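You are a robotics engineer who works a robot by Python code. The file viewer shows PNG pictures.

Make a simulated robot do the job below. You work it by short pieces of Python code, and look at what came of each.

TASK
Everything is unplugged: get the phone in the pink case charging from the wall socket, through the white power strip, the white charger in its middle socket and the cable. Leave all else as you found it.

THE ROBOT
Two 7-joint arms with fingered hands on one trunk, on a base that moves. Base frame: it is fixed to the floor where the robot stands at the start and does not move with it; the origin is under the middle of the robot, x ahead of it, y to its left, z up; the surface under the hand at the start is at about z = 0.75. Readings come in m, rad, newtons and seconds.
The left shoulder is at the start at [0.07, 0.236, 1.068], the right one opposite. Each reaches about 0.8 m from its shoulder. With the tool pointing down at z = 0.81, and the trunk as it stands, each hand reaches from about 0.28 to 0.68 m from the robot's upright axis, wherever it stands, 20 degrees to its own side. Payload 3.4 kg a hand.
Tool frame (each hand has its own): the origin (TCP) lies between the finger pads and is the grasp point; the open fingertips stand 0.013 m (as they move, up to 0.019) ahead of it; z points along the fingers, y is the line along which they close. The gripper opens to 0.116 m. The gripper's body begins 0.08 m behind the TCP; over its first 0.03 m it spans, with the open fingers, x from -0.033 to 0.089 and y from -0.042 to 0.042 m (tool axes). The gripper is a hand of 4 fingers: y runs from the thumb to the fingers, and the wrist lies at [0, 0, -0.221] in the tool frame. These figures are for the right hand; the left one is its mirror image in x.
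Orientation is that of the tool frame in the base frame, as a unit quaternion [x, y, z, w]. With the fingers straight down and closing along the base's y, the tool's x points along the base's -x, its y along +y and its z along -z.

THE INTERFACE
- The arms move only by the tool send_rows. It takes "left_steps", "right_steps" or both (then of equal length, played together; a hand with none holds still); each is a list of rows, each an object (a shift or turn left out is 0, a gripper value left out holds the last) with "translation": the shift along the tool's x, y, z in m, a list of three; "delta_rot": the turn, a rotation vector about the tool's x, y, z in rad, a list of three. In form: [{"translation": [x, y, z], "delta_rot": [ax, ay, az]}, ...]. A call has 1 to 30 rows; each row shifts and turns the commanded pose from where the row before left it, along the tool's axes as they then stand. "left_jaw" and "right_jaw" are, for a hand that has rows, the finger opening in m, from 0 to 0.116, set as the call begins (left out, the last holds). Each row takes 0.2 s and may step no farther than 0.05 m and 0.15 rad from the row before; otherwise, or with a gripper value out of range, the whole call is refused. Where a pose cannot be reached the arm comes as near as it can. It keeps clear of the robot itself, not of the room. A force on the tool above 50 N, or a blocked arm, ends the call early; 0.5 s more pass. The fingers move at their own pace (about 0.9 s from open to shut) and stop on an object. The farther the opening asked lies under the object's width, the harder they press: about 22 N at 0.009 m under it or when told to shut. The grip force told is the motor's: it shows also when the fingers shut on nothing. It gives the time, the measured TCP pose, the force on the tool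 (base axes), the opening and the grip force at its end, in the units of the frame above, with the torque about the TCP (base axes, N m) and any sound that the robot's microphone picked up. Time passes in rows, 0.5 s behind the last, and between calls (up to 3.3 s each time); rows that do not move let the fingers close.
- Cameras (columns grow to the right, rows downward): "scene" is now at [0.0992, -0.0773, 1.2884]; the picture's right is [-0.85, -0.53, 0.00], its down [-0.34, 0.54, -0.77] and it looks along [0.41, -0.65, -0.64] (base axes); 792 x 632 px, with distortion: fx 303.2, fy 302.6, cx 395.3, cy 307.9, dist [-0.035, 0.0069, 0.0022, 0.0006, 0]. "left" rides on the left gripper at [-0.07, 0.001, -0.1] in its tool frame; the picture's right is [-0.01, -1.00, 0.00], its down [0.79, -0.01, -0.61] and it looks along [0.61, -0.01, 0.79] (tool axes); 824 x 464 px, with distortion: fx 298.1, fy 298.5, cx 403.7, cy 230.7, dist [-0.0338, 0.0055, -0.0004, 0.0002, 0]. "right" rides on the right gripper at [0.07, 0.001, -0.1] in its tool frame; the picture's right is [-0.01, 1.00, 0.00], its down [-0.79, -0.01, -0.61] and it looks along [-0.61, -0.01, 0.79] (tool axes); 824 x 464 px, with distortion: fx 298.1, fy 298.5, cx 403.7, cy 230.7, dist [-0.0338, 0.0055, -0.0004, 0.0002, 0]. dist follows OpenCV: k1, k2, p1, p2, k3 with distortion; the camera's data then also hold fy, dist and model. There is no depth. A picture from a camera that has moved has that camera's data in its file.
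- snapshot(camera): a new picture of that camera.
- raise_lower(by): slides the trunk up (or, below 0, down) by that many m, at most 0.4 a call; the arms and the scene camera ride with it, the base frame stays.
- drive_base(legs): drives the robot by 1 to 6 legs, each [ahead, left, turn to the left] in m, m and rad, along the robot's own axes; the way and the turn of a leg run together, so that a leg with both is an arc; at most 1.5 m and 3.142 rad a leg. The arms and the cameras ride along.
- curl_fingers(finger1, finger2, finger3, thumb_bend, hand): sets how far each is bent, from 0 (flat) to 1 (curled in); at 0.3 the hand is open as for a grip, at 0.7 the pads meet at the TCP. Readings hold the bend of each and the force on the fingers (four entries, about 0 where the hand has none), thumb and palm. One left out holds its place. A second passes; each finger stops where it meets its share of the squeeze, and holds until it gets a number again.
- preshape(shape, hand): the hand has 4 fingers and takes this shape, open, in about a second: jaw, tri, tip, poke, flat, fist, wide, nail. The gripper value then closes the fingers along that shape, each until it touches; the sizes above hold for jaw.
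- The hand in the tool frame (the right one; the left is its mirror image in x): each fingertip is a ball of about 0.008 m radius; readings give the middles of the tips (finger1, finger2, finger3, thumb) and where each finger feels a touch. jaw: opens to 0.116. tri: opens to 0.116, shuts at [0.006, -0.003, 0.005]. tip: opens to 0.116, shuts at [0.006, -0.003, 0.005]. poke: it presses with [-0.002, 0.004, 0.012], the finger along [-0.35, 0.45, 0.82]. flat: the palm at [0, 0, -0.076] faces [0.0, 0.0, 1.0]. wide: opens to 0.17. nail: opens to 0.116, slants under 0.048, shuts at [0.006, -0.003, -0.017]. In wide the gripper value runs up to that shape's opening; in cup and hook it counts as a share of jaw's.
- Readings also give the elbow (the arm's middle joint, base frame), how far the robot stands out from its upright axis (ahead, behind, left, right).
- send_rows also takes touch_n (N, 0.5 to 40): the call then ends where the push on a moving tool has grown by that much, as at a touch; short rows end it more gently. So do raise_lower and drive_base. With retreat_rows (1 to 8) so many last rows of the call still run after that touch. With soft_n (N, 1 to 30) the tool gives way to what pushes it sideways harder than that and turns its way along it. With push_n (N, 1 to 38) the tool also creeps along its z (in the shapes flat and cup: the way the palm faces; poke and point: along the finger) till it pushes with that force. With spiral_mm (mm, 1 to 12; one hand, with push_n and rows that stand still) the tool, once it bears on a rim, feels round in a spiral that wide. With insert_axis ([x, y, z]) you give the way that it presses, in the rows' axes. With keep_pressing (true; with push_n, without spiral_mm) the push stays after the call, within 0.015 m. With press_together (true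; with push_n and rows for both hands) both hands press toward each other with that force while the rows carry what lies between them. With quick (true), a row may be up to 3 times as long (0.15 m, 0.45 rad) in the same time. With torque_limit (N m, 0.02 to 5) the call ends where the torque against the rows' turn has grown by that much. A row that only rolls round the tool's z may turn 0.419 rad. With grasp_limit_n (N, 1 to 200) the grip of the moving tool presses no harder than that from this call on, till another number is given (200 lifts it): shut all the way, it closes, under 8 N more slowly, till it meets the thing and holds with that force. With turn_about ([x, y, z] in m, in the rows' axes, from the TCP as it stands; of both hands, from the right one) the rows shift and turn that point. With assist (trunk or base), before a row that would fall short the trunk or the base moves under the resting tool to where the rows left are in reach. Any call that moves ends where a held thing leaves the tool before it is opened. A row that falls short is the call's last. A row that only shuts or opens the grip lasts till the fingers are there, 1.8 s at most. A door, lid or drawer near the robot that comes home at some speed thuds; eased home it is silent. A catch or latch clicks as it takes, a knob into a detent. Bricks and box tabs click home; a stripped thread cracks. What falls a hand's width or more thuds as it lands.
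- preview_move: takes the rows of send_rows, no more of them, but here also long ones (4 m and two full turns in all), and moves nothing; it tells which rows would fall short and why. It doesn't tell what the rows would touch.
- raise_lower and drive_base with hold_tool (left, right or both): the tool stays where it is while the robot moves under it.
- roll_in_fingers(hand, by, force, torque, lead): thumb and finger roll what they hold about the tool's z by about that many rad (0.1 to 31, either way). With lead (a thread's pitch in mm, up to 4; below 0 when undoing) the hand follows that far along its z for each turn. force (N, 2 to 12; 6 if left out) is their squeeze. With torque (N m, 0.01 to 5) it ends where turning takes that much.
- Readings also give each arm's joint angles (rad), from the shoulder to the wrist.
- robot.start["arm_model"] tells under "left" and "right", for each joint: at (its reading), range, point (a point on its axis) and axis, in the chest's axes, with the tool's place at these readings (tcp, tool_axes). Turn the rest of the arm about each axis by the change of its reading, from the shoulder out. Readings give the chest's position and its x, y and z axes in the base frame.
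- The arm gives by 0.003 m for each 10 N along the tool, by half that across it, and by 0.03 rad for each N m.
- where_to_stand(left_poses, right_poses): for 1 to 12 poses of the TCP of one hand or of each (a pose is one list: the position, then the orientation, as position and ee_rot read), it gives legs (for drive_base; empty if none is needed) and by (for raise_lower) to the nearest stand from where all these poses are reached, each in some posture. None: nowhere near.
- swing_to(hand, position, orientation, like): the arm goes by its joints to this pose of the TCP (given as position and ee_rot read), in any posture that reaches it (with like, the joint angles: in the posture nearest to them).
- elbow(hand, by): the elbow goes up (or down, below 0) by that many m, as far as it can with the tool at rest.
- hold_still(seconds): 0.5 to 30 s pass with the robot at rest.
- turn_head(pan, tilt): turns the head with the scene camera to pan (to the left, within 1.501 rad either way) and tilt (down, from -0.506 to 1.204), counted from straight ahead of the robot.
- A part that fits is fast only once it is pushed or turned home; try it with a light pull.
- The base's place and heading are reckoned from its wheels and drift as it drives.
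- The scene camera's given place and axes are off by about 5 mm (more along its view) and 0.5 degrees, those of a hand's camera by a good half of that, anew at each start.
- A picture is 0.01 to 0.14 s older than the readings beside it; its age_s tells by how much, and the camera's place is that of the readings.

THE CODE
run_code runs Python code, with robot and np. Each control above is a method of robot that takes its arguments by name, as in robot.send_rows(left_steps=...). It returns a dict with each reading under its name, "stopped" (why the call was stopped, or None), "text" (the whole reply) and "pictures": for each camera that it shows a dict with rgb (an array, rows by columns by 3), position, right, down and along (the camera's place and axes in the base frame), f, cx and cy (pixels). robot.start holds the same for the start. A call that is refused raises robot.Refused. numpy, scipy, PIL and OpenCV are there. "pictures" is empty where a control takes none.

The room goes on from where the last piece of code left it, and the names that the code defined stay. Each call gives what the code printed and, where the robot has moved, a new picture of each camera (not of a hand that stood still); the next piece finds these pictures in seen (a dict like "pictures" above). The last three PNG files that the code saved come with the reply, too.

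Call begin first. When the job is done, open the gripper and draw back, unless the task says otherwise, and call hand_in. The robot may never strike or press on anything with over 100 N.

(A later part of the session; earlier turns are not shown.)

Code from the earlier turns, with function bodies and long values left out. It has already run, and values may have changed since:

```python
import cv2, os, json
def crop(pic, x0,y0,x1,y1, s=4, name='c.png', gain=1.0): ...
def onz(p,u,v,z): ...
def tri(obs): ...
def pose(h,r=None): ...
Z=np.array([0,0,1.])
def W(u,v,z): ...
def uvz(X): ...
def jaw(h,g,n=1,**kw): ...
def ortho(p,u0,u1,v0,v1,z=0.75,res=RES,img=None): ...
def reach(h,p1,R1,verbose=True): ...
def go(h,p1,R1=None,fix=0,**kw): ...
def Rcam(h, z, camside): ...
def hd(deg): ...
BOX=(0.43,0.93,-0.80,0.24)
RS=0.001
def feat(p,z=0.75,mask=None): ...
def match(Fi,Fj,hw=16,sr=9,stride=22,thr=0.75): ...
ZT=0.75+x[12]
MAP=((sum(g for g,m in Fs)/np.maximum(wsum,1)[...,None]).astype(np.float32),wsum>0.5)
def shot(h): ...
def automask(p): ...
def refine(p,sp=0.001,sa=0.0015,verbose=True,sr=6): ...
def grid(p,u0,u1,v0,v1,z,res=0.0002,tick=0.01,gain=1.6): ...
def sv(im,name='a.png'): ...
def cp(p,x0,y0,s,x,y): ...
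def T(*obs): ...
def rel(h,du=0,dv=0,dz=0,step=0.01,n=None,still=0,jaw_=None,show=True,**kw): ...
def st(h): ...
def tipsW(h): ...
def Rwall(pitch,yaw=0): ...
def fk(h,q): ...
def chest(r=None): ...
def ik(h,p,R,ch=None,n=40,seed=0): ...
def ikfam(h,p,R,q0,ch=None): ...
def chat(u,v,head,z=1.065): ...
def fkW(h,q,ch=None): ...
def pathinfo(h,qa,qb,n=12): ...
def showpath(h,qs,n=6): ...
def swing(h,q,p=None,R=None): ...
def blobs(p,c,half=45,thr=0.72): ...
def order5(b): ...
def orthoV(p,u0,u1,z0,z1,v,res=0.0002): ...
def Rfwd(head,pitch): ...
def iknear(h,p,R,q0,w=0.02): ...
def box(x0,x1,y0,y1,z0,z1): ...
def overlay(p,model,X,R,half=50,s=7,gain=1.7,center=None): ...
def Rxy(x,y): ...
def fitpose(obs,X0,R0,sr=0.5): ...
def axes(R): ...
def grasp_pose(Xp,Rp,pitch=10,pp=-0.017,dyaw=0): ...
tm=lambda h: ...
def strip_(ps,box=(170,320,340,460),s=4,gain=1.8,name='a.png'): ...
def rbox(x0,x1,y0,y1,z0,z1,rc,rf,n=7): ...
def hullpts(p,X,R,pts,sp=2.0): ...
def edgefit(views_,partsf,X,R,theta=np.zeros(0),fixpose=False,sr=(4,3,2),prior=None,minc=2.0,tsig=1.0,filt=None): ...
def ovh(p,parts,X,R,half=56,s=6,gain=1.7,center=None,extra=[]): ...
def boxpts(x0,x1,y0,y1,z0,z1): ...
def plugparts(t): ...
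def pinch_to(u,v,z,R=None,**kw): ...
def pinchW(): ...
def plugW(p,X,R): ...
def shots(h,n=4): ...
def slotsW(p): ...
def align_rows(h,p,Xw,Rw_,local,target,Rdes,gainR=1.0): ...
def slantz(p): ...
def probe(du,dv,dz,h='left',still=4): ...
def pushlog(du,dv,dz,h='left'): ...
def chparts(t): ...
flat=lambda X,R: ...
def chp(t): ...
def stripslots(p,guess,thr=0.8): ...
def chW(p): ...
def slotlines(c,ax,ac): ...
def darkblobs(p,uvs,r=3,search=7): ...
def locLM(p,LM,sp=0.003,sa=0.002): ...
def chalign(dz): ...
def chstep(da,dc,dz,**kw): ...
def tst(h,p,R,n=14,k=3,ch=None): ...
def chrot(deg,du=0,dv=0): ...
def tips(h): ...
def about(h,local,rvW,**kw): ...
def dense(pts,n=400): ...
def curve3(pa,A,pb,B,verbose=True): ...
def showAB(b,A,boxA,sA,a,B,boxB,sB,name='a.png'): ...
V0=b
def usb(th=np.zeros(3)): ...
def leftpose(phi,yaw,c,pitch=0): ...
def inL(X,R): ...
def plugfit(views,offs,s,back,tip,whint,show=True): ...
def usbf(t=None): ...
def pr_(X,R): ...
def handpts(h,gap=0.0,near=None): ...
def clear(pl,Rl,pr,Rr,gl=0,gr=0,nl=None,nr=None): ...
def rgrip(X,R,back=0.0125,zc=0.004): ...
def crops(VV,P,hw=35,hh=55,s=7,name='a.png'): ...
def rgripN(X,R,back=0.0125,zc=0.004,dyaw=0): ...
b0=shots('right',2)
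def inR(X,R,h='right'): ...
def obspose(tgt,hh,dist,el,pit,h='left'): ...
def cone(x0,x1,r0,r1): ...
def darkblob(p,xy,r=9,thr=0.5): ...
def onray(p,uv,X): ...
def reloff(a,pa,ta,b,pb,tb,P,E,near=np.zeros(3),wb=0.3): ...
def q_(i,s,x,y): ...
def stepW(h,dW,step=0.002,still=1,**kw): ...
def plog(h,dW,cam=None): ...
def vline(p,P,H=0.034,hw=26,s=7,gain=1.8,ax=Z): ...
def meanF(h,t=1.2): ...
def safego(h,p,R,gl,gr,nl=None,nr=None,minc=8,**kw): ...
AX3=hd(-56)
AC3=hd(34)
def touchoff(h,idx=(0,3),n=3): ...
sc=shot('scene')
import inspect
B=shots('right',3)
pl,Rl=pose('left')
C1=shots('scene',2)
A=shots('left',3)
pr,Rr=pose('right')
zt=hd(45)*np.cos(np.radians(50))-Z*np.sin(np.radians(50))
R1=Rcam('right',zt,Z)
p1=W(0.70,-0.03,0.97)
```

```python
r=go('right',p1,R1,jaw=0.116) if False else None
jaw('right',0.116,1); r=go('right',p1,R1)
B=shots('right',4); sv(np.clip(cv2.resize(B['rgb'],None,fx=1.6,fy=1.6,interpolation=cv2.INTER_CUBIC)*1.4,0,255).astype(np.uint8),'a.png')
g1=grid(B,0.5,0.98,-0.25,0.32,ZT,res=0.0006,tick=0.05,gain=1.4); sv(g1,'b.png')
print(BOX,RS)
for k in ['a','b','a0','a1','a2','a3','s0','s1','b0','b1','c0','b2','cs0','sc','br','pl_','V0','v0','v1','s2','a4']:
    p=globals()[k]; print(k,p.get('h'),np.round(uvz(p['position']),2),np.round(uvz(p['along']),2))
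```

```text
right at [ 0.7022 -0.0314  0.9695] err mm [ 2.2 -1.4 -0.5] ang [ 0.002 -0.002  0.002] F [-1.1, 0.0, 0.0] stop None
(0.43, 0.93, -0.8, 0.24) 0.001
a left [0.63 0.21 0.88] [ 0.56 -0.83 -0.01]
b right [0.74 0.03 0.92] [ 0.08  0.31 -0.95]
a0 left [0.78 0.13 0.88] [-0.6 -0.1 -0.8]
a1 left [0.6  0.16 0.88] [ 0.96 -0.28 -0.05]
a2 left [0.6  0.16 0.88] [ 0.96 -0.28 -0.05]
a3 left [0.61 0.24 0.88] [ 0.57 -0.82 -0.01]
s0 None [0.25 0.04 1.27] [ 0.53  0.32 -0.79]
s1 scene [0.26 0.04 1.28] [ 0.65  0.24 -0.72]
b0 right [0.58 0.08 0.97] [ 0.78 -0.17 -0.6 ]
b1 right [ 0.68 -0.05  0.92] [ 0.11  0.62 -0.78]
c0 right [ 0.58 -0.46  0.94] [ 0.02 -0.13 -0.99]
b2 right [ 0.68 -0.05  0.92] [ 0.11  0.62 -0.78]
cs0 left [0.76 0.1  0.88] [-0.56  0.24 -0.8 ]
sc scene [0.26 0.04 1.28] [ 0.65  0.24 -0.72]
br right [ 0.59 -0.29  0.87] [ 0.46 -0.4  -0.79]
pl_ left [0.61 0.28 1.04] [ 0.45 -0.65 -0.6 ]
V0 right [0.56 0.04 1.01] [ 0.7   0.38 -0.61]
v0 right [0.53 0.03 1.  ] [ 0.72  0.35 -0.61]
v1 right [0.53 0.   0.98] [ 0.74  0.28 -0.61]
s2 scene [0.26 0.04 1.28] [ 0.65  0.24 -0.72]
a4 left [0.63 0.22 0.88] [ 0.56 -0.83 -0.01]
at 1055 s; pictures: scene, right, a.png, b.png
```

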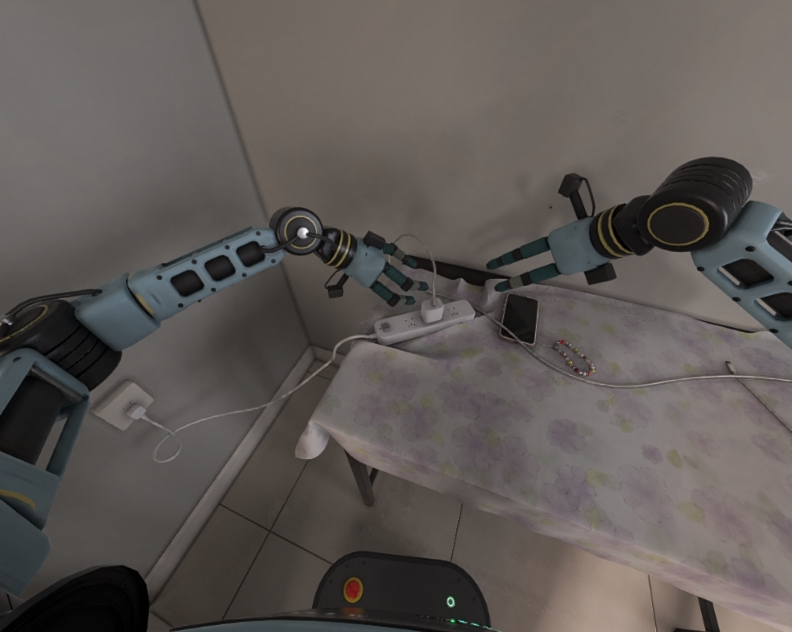

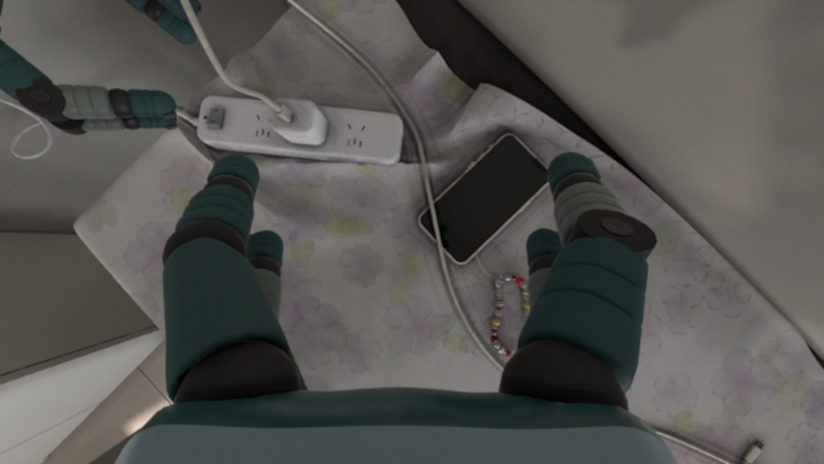

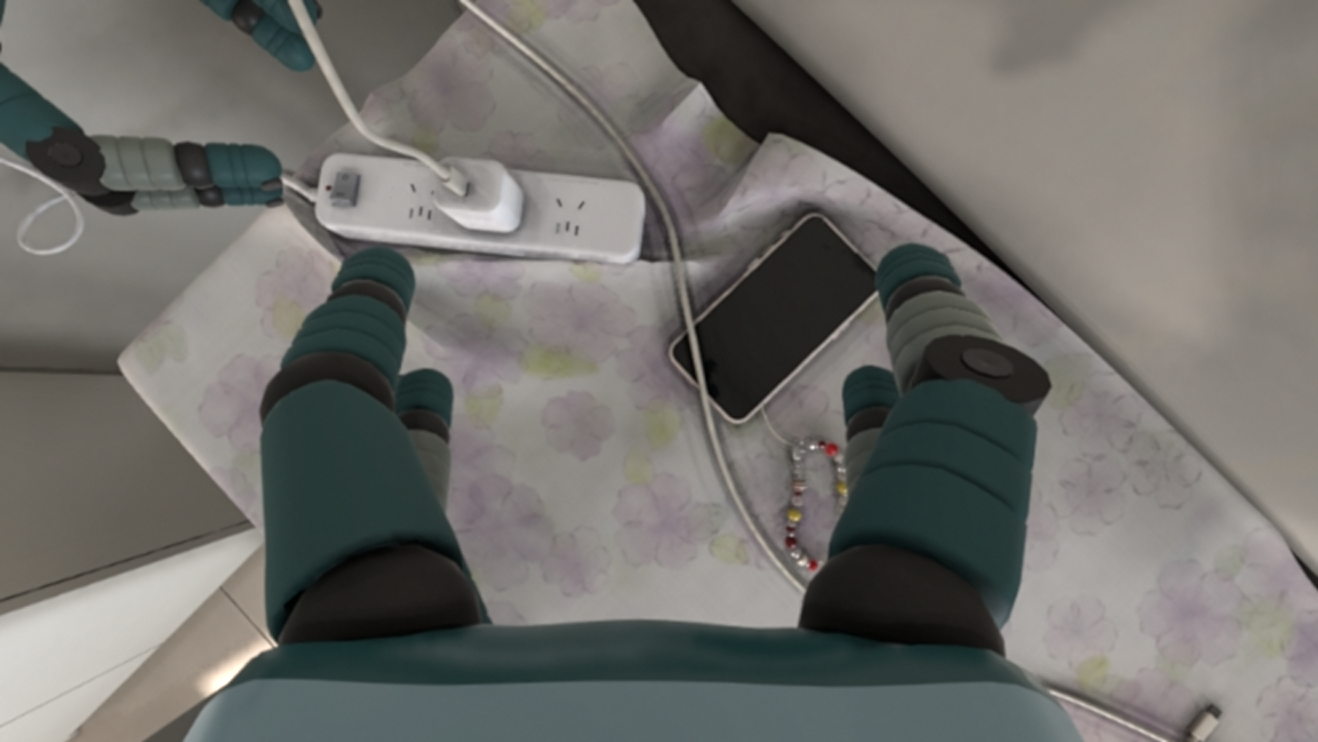

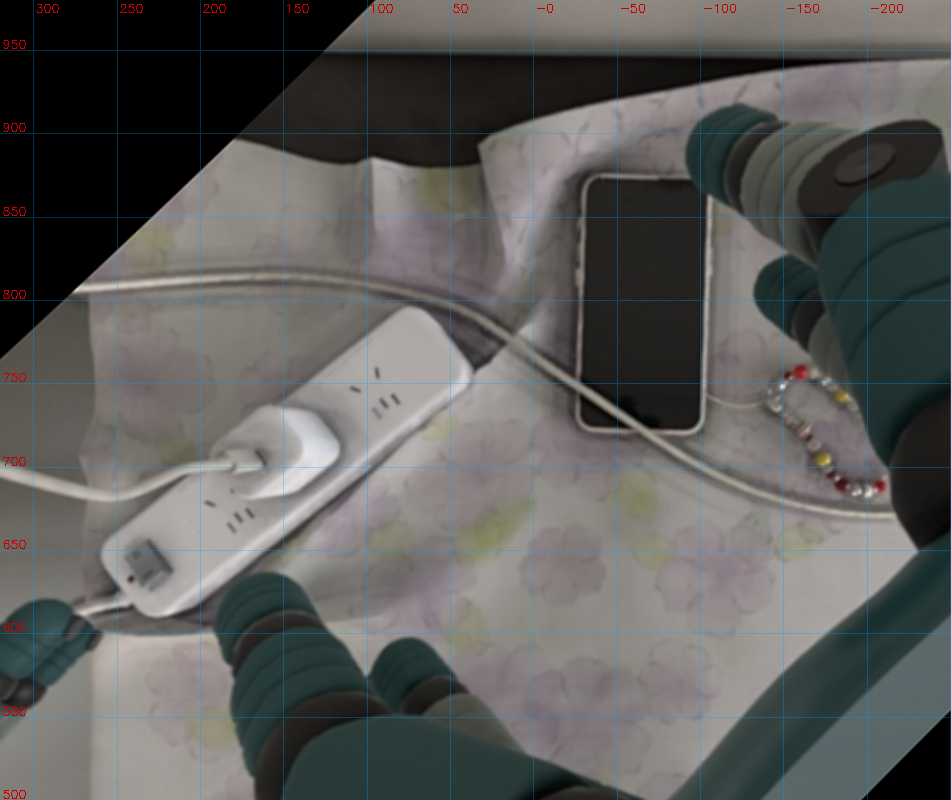

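```python
C1=shots('scene',4)
ims=[grid(p,0.55,0.98,-0.2,0.32,ZT,res=0.0008,tick=0.05,gain=1.4) for p in (V0,b0,sc,C1)]
sv(np.vstack([np.hstack(ims[:2]),np.hstack(ims[2:])]),'a.png')
p0=dict(robot.start['pictures']['scene']); print(p0.keys())
```

```text
dict_keys(['position', 'right', 'down', 'along', 'f', 'cx', 'cy', 'fy', 'dist', 'model', 'age_s', 'rgb'])
at 1055 s; pictures: a.png
```

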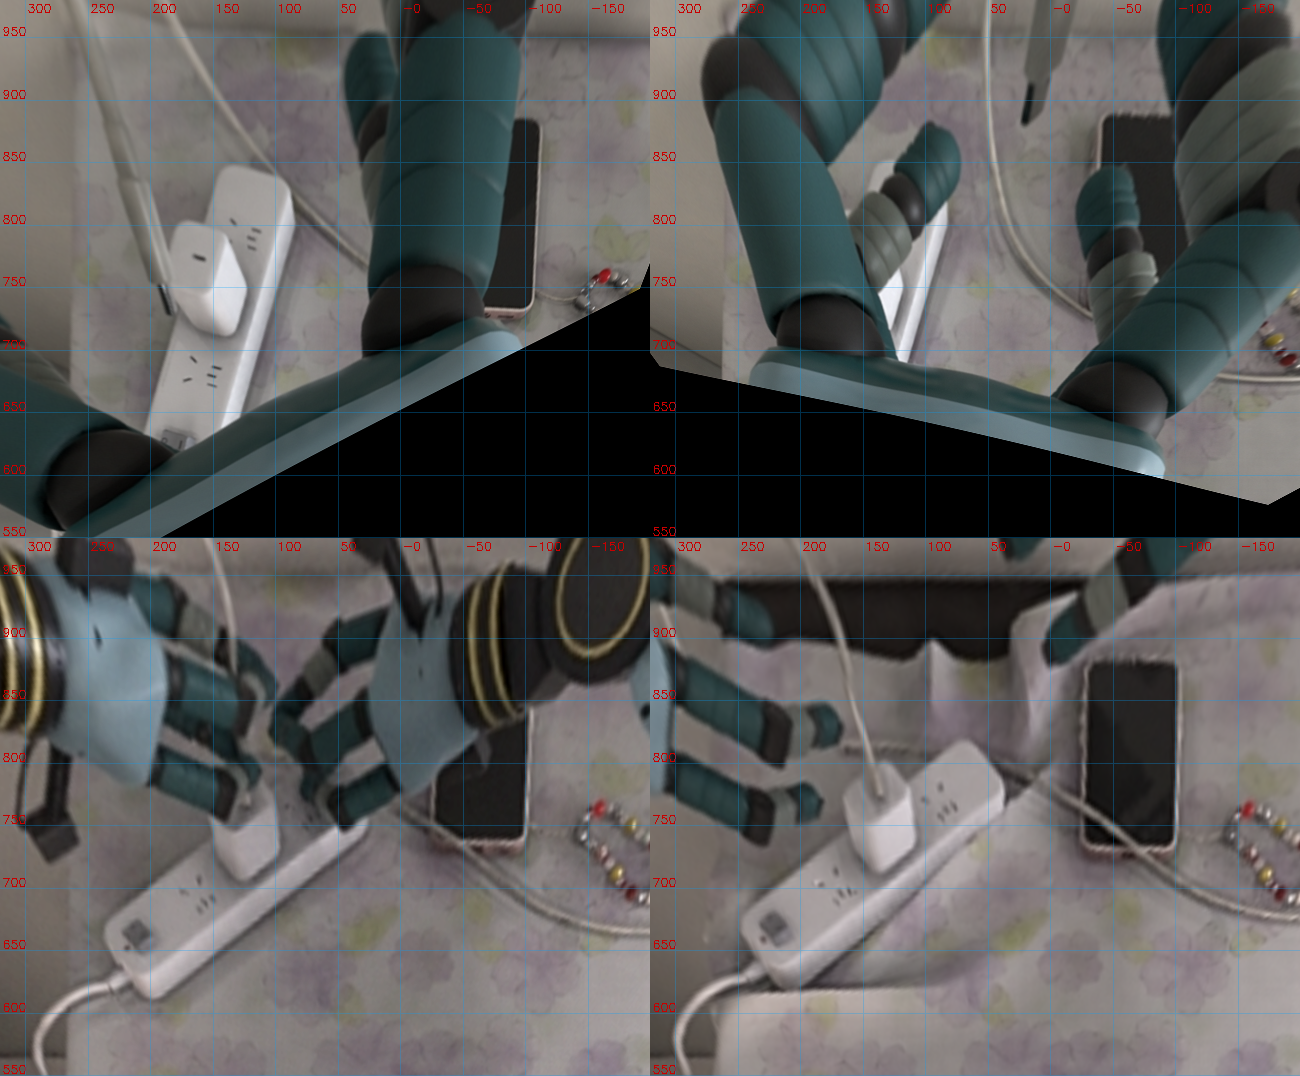

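```python
g=grid(C1,0.0,0.7,-0.5,0.5,0.0,res=0.0012,tick=0.1,gain=1.4); sv(g,'a.png')
```

```text
at 1055 s; pictures: a.png
```

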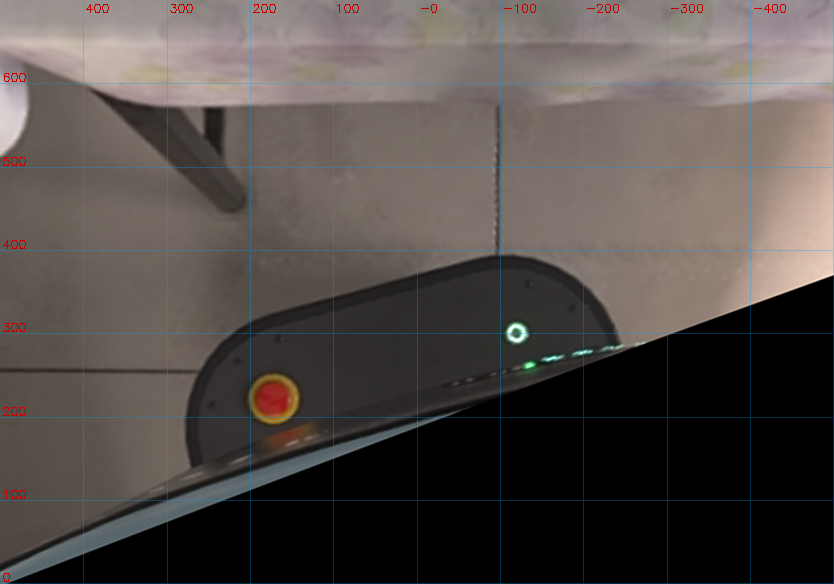

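```python
crop(B,180,70,430,190,5,'a.png',1.5)
crop(C1,365,285,485,355,10,'b.png',1.4)
A=shots('left',3); crop(A,330,0,500,140,6,'c.png',1.6)
```

```text
at 1055 s; pictures: a.png, b.png, c.png
```

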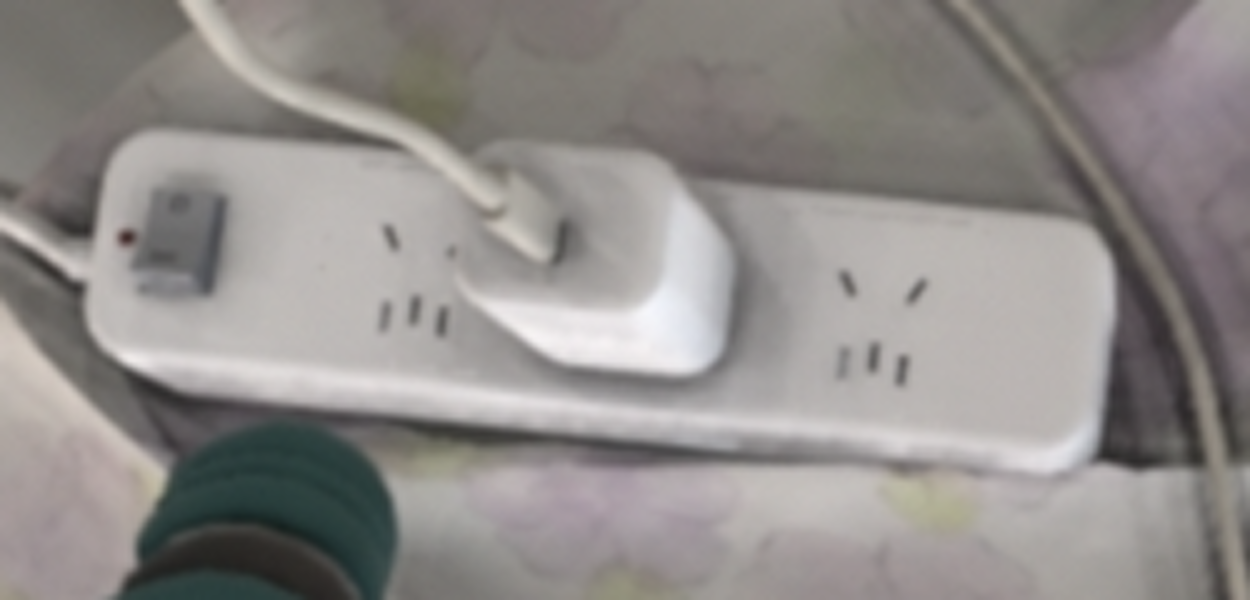

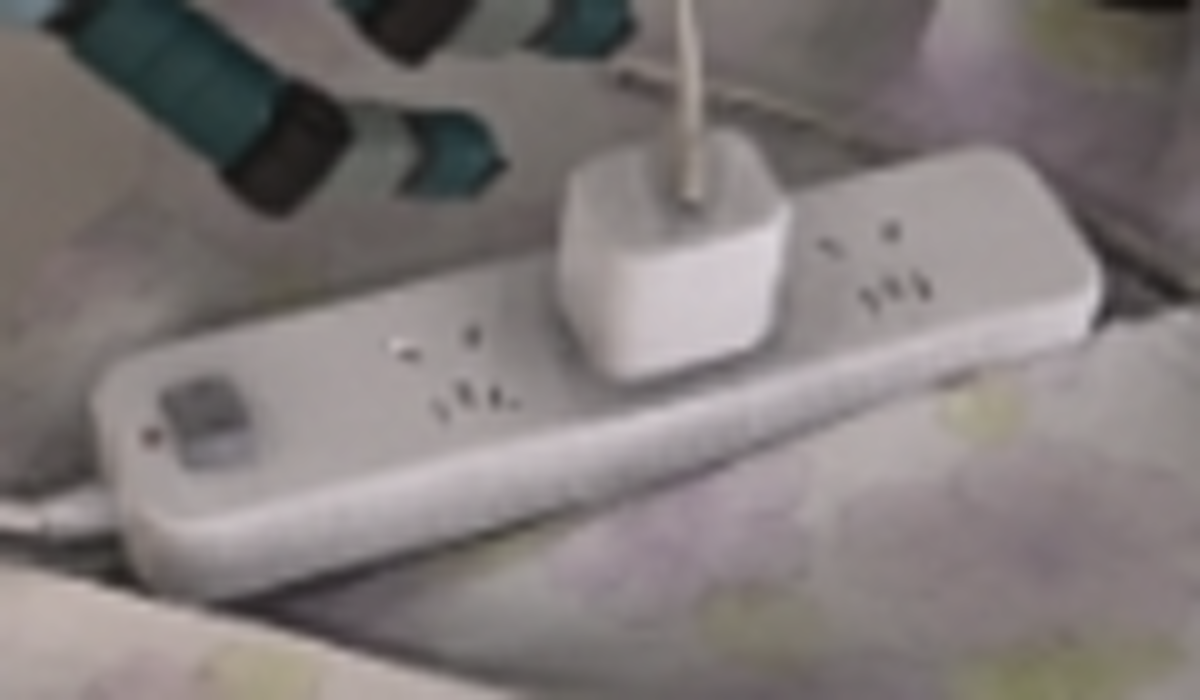

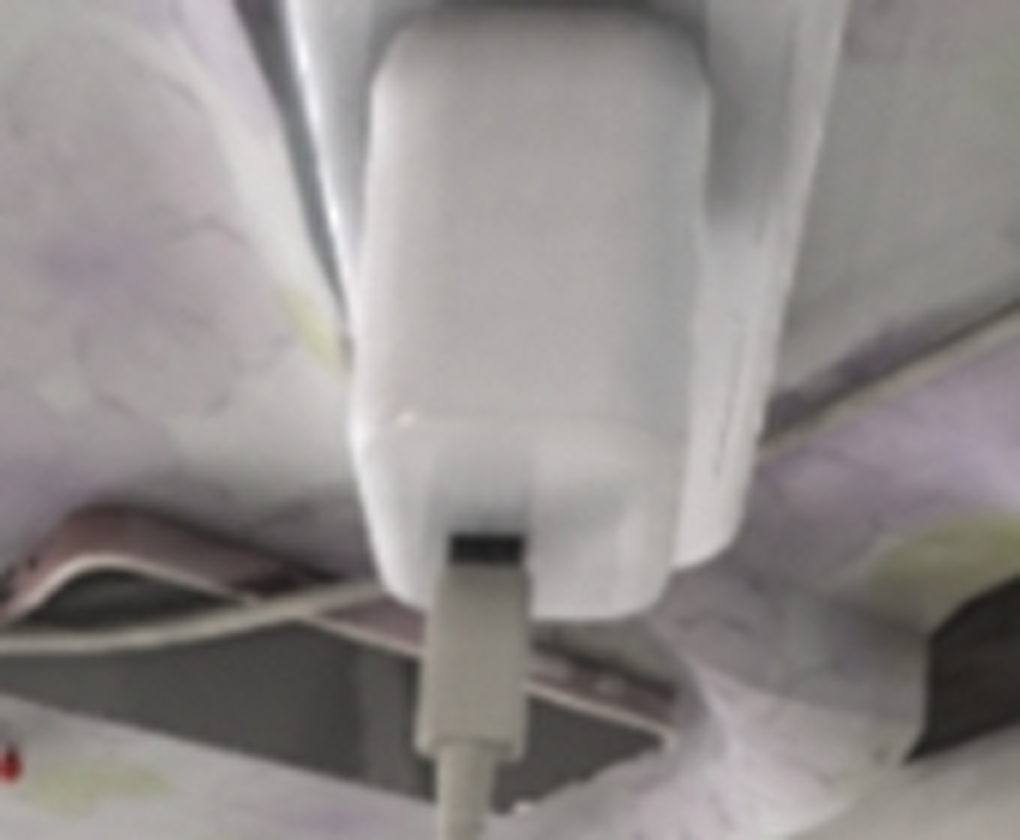

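```python
def c2p(x,y,x0,y0,s): return (x0+(x+0.5)/s-0.5,y0+(y+0.5)/s-0.5)
def t3(*obs):
    X,e=tri([(p,)+c2p(x,y,x0,y0,s) for p,x,y,x0,y0,s in obs]); print(np.round(uvz(X)*1000,1),[list(a) for a in e]); return X
led=t3((B,127,237,180,70,5),(C1,152,437,365,285,10))
s3=t3((B,874,357,180,70,5),(C1,893,290,365,285,10))
s1_=t3((B,415,310,180,70,5),(C1,465,395,365,285,10))
port=t3((B,555,243,180,70,5),(C1,693,203,365,285,10),(A,487,537,330,0,6))
port=t3((B,555,243,180,70,5),(A,487,537,330,0,6))
for z in (0.783,):
    for nm,(x,y) in dict(led=(127,237),s1=(415,310),s3=(874,357),e1=(250,133),e2=(1000,212),f1=(200,352),f2=(1000,440),near=(90,245),far=(1113,330)).items():
        print(nm,np.round(uvz(onz(B,*c2p(x,y,180,70,5),z))*1000,1))
for hh in (-52,-30,-8):
  for cs in (180,0):
    print(hh,cs); tst('left',W(0.665,0.165,0.78),Rcam('left',-Z,hd(hh+cs)),n=10,k=2)
```

```text
[638.  219.6 778.7] [[np.float64(-0.1), np.float64(-0.2)], [np.float64(0.1), np.float64(0.1)]]
[735.3  80.4 778.6] [[np.float64(-0.3), np.float64(-0.6)], [np.float64(0.2), np.float64(0.2)]]
[672.1 160.4 779. ] [[np.float64(-0.3), np.float64(-0.5)], [np.float64(0.2), np.float64(0.2)]]
[701.4 121.1 824.8] [[np.float64(-1.2), np.float64(1.0)], [np.float64(0.5), np.float64(0.0)], [np.float64(2.4), np.float64(-0.3)]]
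[701.8 120.1 824.9] [[np.float64(-0.3), np.float64(1.3)], [np.float64(1.9), np.float64(0.7)]]
led [638.7 215.8 783. ]
s1 [672.2 157.2 783. ]
s3 [734.6  78.  783. ]
e1 [673.9 212.8 783. ]
e2 [775.9  81.1 783. ]
f1 [632.6 185.  783. ]
f2 [740.7  45.9 783. ]
near [631.7 220.6 783. ]
far [774.5  45.6 783. ]
-52 180
    [(0.28, [1.2, 0.0, -1.0, 0.9, -2.2, 1.7, 1.2], [0.39, 0.29, 0.97]), (0.26, [1.2, 0.0, -1.0, 0.9, 0.9, -1.7, -2.0], [0.39, 0.29, 0.97])]
-52 0
    [(0.49, [1.5, 0.1, -1.7, 1.0, -1.6, 1.4, -1.9], [0.4, 0.31, 1.04]), (0.46, [1.4, 0.1, -1.4, 1.0, -1.8, 1.5, -1.9], [0.4, 0.31, 1.01])]
-30 180
    [(0.29, [1.2, 0.0, -1.1, 0.9, -2.2, 1.7, 1.6], [0.39, 0.3, 0.97]), (0.26, [1.1, -0.0, -1.0, 0.9, 0.9, -1.7, -1.6], [0.39, 0.29, 0.97])]
-30 0
    [(0.49, [1.5, 0.1, -1.7, 1.0, -1.6, 1.4, -1.5], [0.4, 0.31, 1.04]), (0.45, [1.4, 0.1, -1.4, 0.9, -1.8, 1.6, -1.5], [0.4, 0.31, 1.01])]
-8 180
    [(0.34, [1.2, 0.1, -1.2, 0.9, -2.0, 1.7, 2.0], [0.39, 0.3, 0.99]), (0.26, [1.2, 0.0, -1.0, 0.9, 0.9, -1.7, -1.2], [0.39, 0.29, 0.97])]
-8 0
    [(0.49, [1.5, 0.1, -1.7, 0.9, -1.6, 1.4, -1.1], [0.4, 0.31, 1.04]), (0.44, [1.4, 0.1, -1.4, 0.9, -1.8, 1.6, -1.1], [0.4, 0.31, 1.01])]
at 1055 s; pictures: none, as the robot has not moved
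```

```python
sv(np.clip(cv2.resize(A['rgb'],None,fx=1.6,fy=1.6,interpolation=cv2.INTER_CUBIC)*1.5,0,255).astype(np.uint8),'a.png')
crop(C1,360,215,520,355,8,'b.png',1.4)
```

```text
at 1055 s; pictures: a.png, b.png
```

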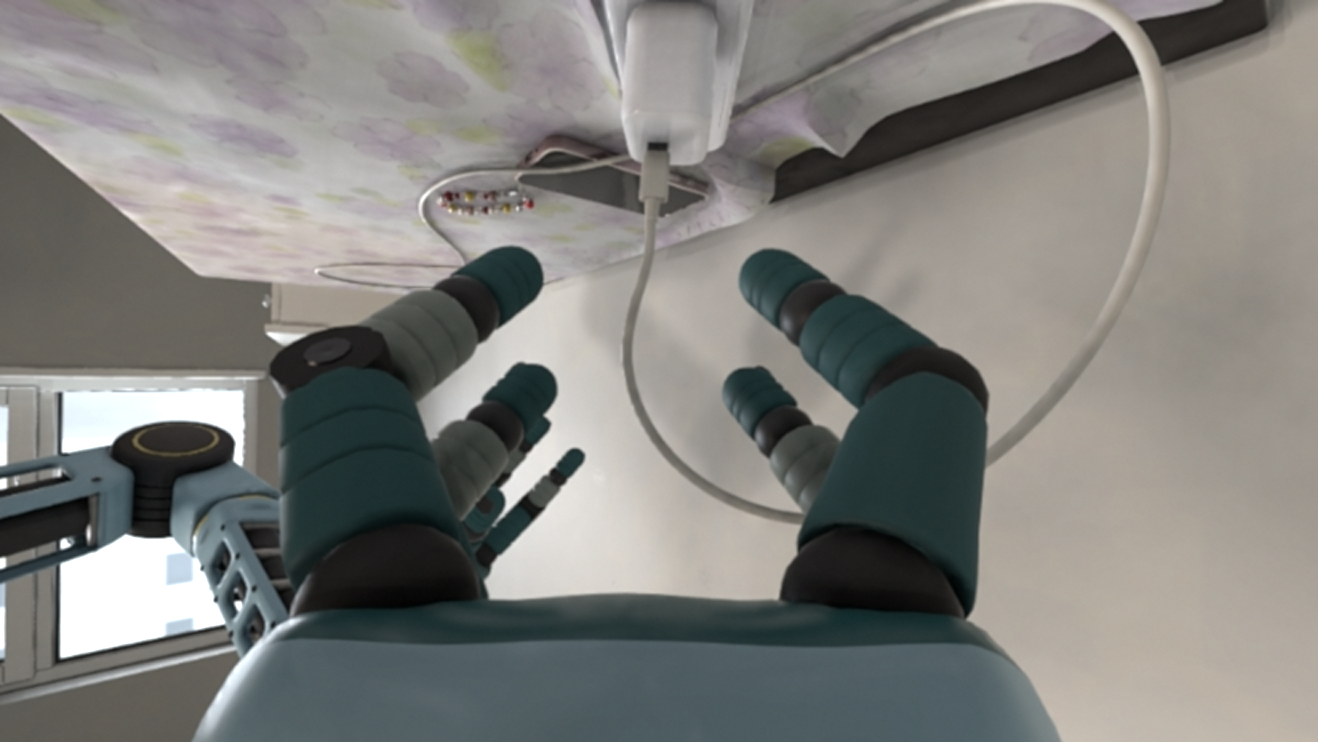

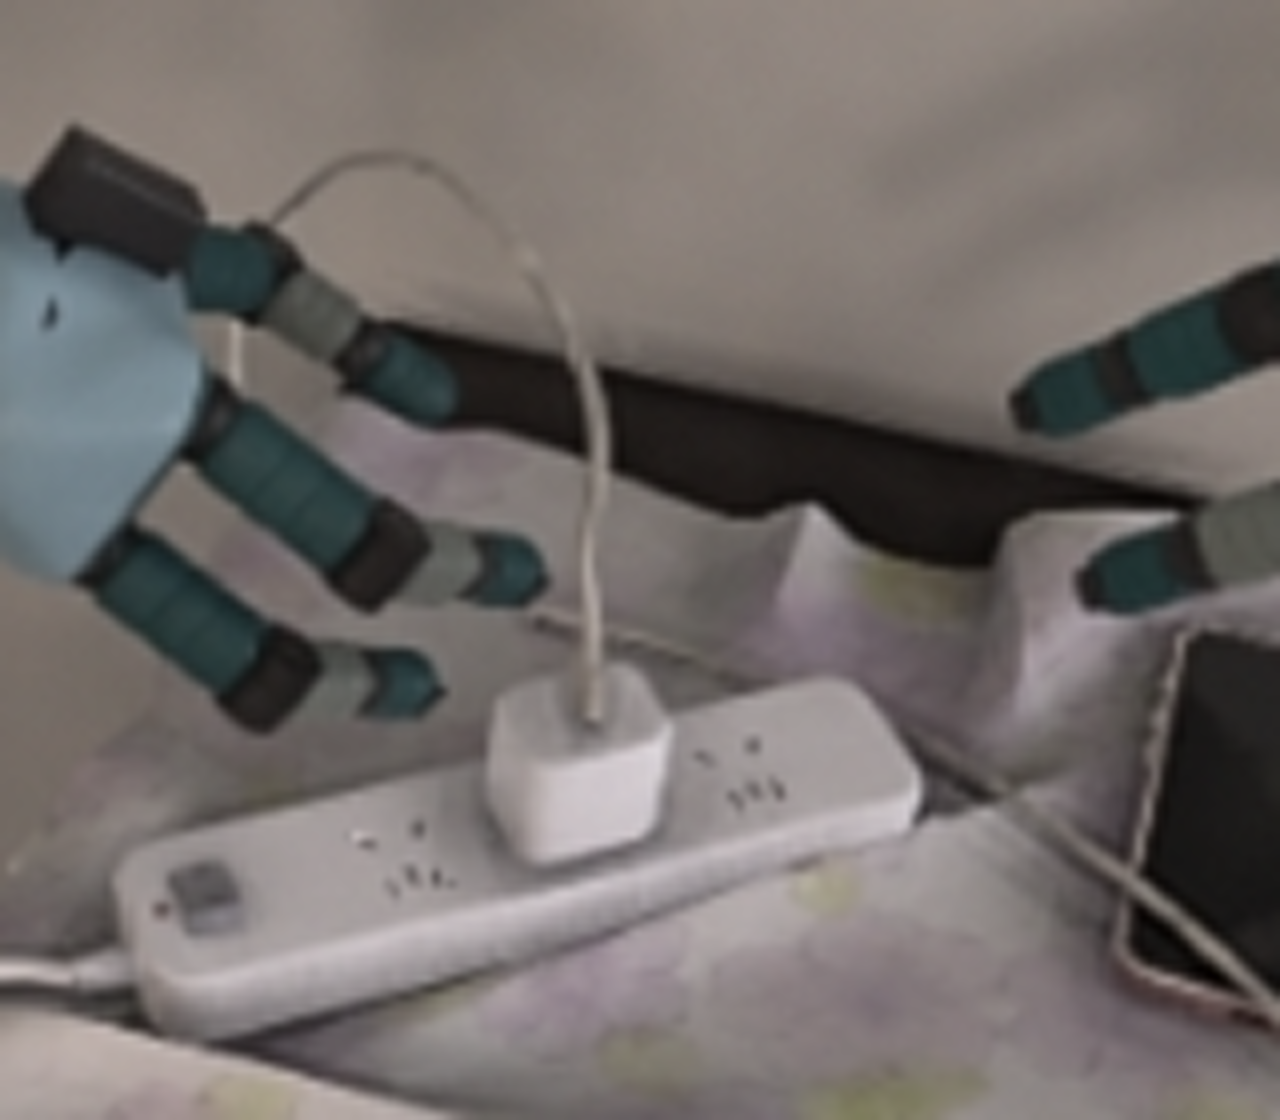

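```python
Ap=[c2p(x,y,0,0,1.6) for x,y in [(650,230),(628,340),(650,430),(720,495),(795,518),(1000,450),(1100,330),(1155,200),(1150,70),(1080,5)]]
Cp=[c2p(x,y,360,215,8) for x,y in [(592,690),(592,560),(600,450),(575,340),(520,250),(450,180),(390,155),(330,175),(275,225),(240,300),(235,380),(250,450),(300,510),(400,570),(530,620)]]
o=curve3(A,Ap,C1,Cp)
ax=hd(-51.7); ac=hd(38.3)
for c_ in o:
    for X in c_: print('t',round((X-led)@ax*1000),'s',round((X-led)@ac*1000),'z',round(X[2]*1000))
```

```text
(406.0625, 143.5625) [[694.0, 125.0, 861.0]]
(392.3125, 212.3125) [[685.0, 125.0, 902.0], [656.0, 172.0, 906.0]]
(406.0625, 268.5625) [[692.0, 130.0, 933.0], [649.0, 191.0, 925.0]]
(449.8125, 309.1875) [[708.0, 149.0, 954.0], [657.0, 203.0, 936.0]]
(496.6875, 323.5625) [[723.0, 169.0, 960.0], [671.0, 209.0, 941.0]]
(624.8125, 281.0625) [[768.0, 211.0, 936.0], [727.0, 224.0, 931.0]]
(687.3125, 206.0625) [[834.0, 221.0, 895.0], [750.0, 238.0, 902.0]]
(721.6875, 124.8125) [[922.0, 224.0, 826.0], [762.0, 246.0, 869.0]]
(718.5625, 43.5625) [[1014.0, 210.0, 719.0], [767.0, 244.0, 834.0]]
(674.8125, 2.9375) [[983.0, 183.0, 675.0], [776.0, 229.0, 803.0]]
t 108 s -15 z 861
t 104 s -22 z 902
t 48 s -16 z 906
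t 104 s -14 z 933
t 29 s -9 z 925
t 98 s 11 z 954
t 25 s 5 z 936
t 93 s 35 z 960
t 29 s 19 z 941
t 88 s 96 z 936
t 51 s 73 z 931
t 121 s 154 z 895
t 56 s 99 z 902
t 173 s 225 z 826
t 56 s 113 z 869
t 241 s 289 z 719
t 60 s 116 z 834
t 242 s 248 z 675
t 78 s 114 z 803
at 1055 s; pictures: none, as the robot has not moved
```

```python
ledS=W(0.6383,0.2180,0.781)
pit=np.radians(80); RG=Rcam('left',ax*np.cos(pit)-Z*np.sin(pit),-ax)
PG=ledS+ax*0.056; PG[2]=0.776
jaw('left',0.075,1,grasp_limit_n=200)
r=go('left',PG-ax*0.025+0.085*Z,RG)
r=go('left',PG+0.035*Z,RG,fix=1); st('left')
A=shots('left',2); sv(np.clip(cv2.resize(A['rgb'],None,fx=1.5,fy=1.5,interpolation=cv2.INTER_CUBIC)*1.4,0,255).astype(np.uint8),'a.png')
```

```text
left at [0.6593 0.1934 0.8608] err mm [ 1.8 -0.2 -0.2] ang [-0.001 -0.001  0.002] F [0.9, -0.5, -0.5] stop None
left at [0.6725 0.1728 0.8102] err mm [-0.5 -1.3 -0.8] ang [-0.002  0.004 -0.001] F [-0.7, -0.5, 0.2] stop None
left uvz=[672.5 172.8 810.2] F=[-0.5 -0.7  0.2] T=[-0.    0.01 -0.04] gap=0.0741 gf=0.1 ff=[0.0, 0.0, 0.1, 0.1, 0.0, 0.0] stop=None
at 1061 s; pictures: scene, left, a.png
```

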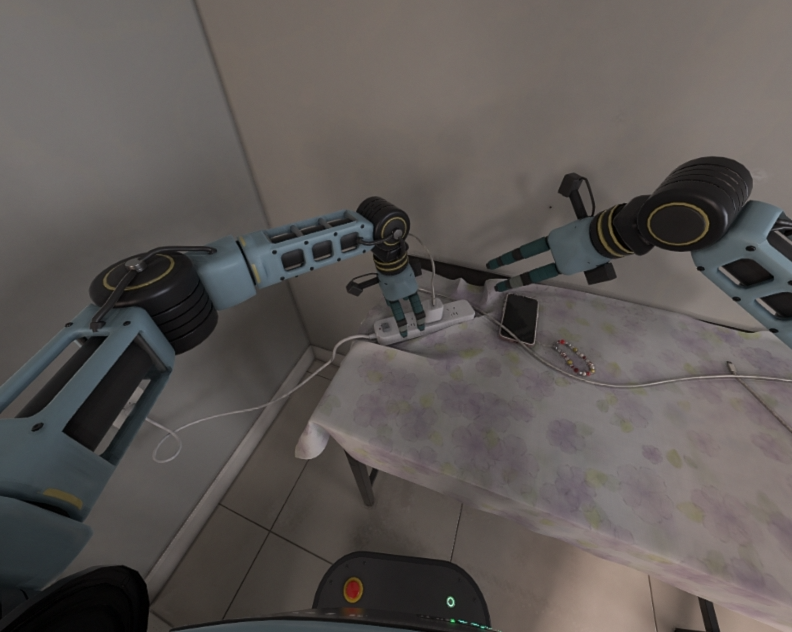

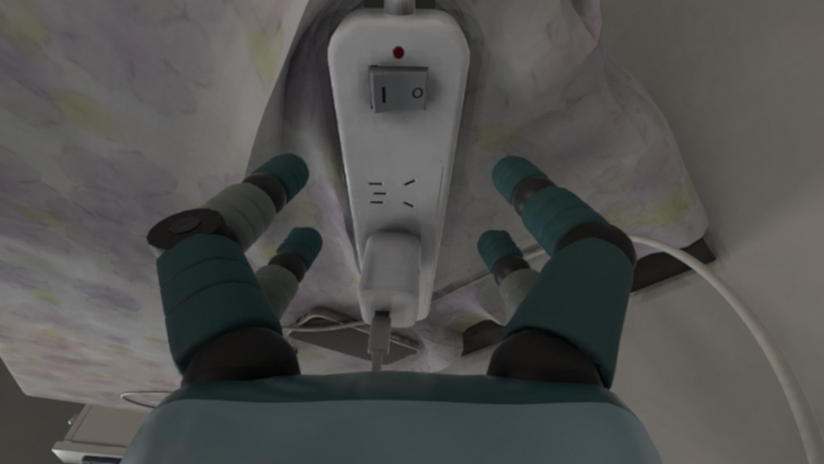

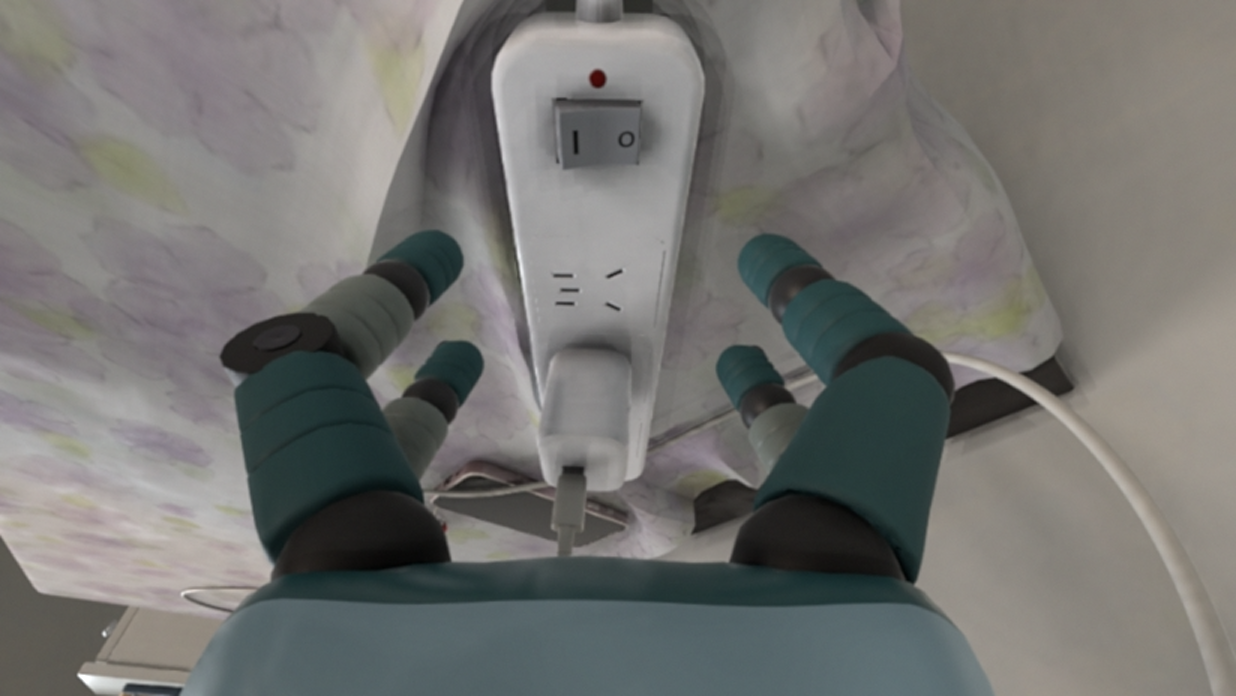

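```python
r=go('left',PG-ac*0.0015+0.001*Z,RG,touch_n=3); st('left')
r=jaw('left',0.03,5,grasp_limit_n=200); st('left'); tips('left')
r=stepW('left',0.012*Z,step=0.003); st('left')
A=shots('left',2); C1=shots('scene',2); crop(C1,340,240,560,380,5,'a.png',1.4)
```

```text
left at [0.6726 0.1742 0.7774] err mm [0.8 1.1 0.4] ang [ 0.008 -0.002  0.004] F [-1.1, -0.1, 0.2] stop None
left uvz=[672.6 174.2 777.4] F=[-1.  -0.4  0.2] T=[0.01 0.03 0.01] gap=0.0741 gf=0.2 ff=[0.0, 0.1, 0.0, 0.0, 0.0, 0.1] stop=None
left uvz=[672.4 174.2 777.1] F=[-0.2  0.   0.2] T=[-0.03  0.05 -0.01] gap=0.0477 gf=22.3 ff=[20.5, 20.4, 19.3, 0.1, 21.4, 0.0] stop=None
     left_touch : [[-0.0189, 0.028, 0.0053], [0.019, 0.0279, 0.005], [0.0181, -0.0256, 0.0049], [-0.0192, -0.0262, 0.0035]]
left jaw [0.53, 0.53, 0.54, 0.53] [[-18.8, 30.7, 5.3], [19.4, 33.2, 4.9], [18.3, -30.9, 5.2], [-18.7, -30.3, 3.9]] gf 22.3 [20.5, 20.4, 19.3, 0.1, 21.4, 0.0]
left uvz=[670.7 174.  788.4] F=[-0.6 -0.4 -3.2] T=[ 0.1   0.08 -0.01] gap=0.048 gf=21.7 ff=[20.9, 20.0, 19.3, 0.0, 21.6, 0.0] stop=None
     left_touch : [[-0.0188, 0.0284, 0.005], [0.0189, 0.0281, 0.0052], [0.0189, -0.0258, 0.0048], [-0.0186, -0.0259, 0.0039]]
at 1066 s; pictures: scene, left, a.png
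```

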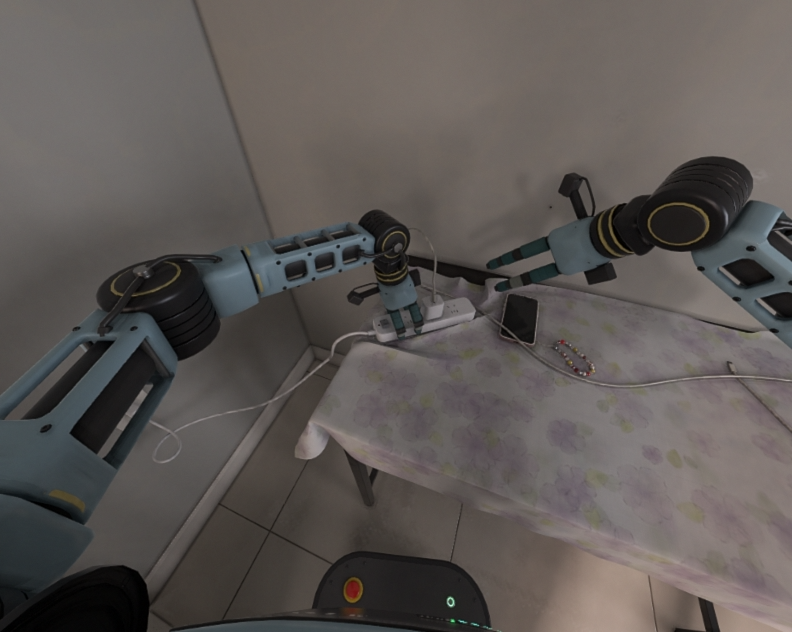

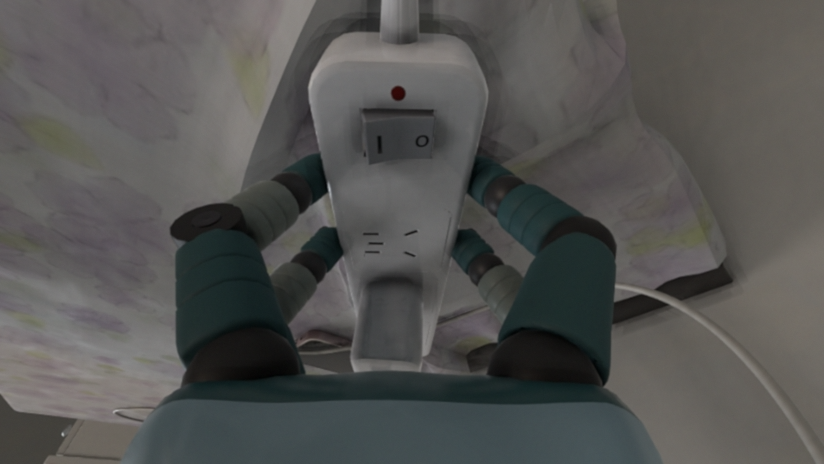

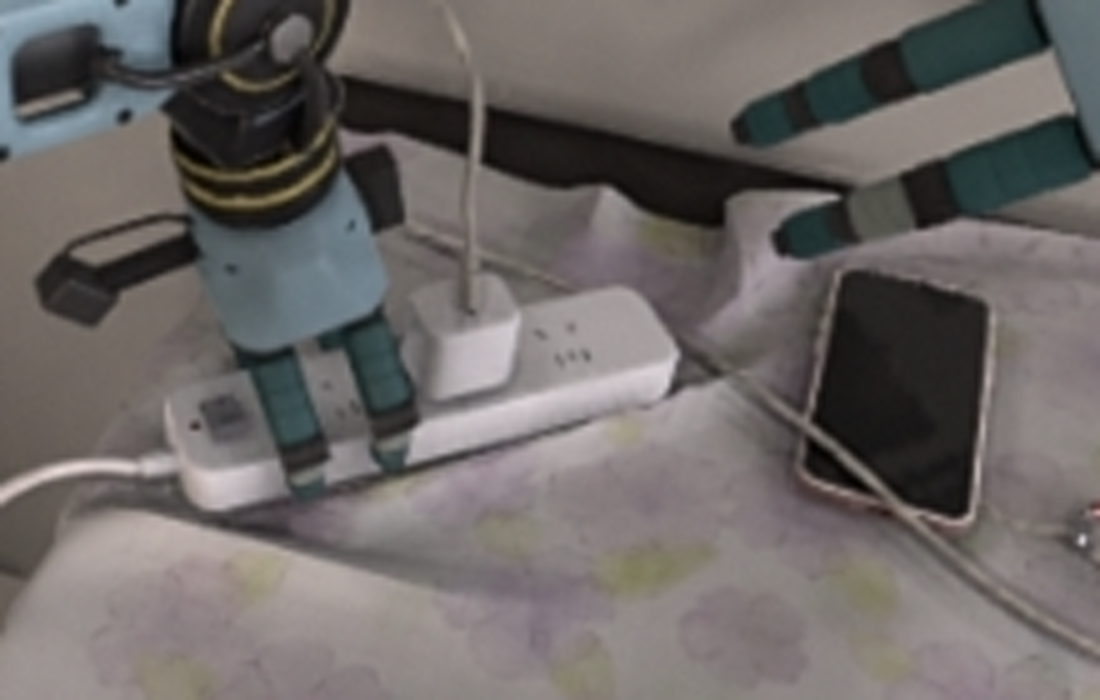

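```python
r=stepW('left',0.035*Z,step=0.006,still=2); st('left')
C1=shots('scene',2); crop(C1,340,240,560,380,5,'a.png',1.4)
B=shots('right',2); crop(B,130,0,600,280,2.6,'b.png',1.5) if False else sv(np.clip(cv2.resize(B['rgb'][0:280,130:600],None,fx=2.6,fy=2.6,interpolation=cv2.INTER_CUBIC)*1.5,0,255).astype(np.uint8),'b.png')
```

```text
left uvz=[671.4 173.  823.4] F=[-0.   0.3 -3.3] T=[0.06 0.08 0.  ] gap=0.048 gf=21.6 ff=[20.9, 19.8, 19.4, 0.0, 21.5, 0.0] stop=None
     left_touch : [[-0.0188, 0.0281, 0.0047], [0.0193, 0.028, 0.0054], [0.0191, -0.0259, 0.0054], [-0.0191, -0.0258, 0.0041]]
at 1068 s; pictures: scene, left, a.png, b.png
```

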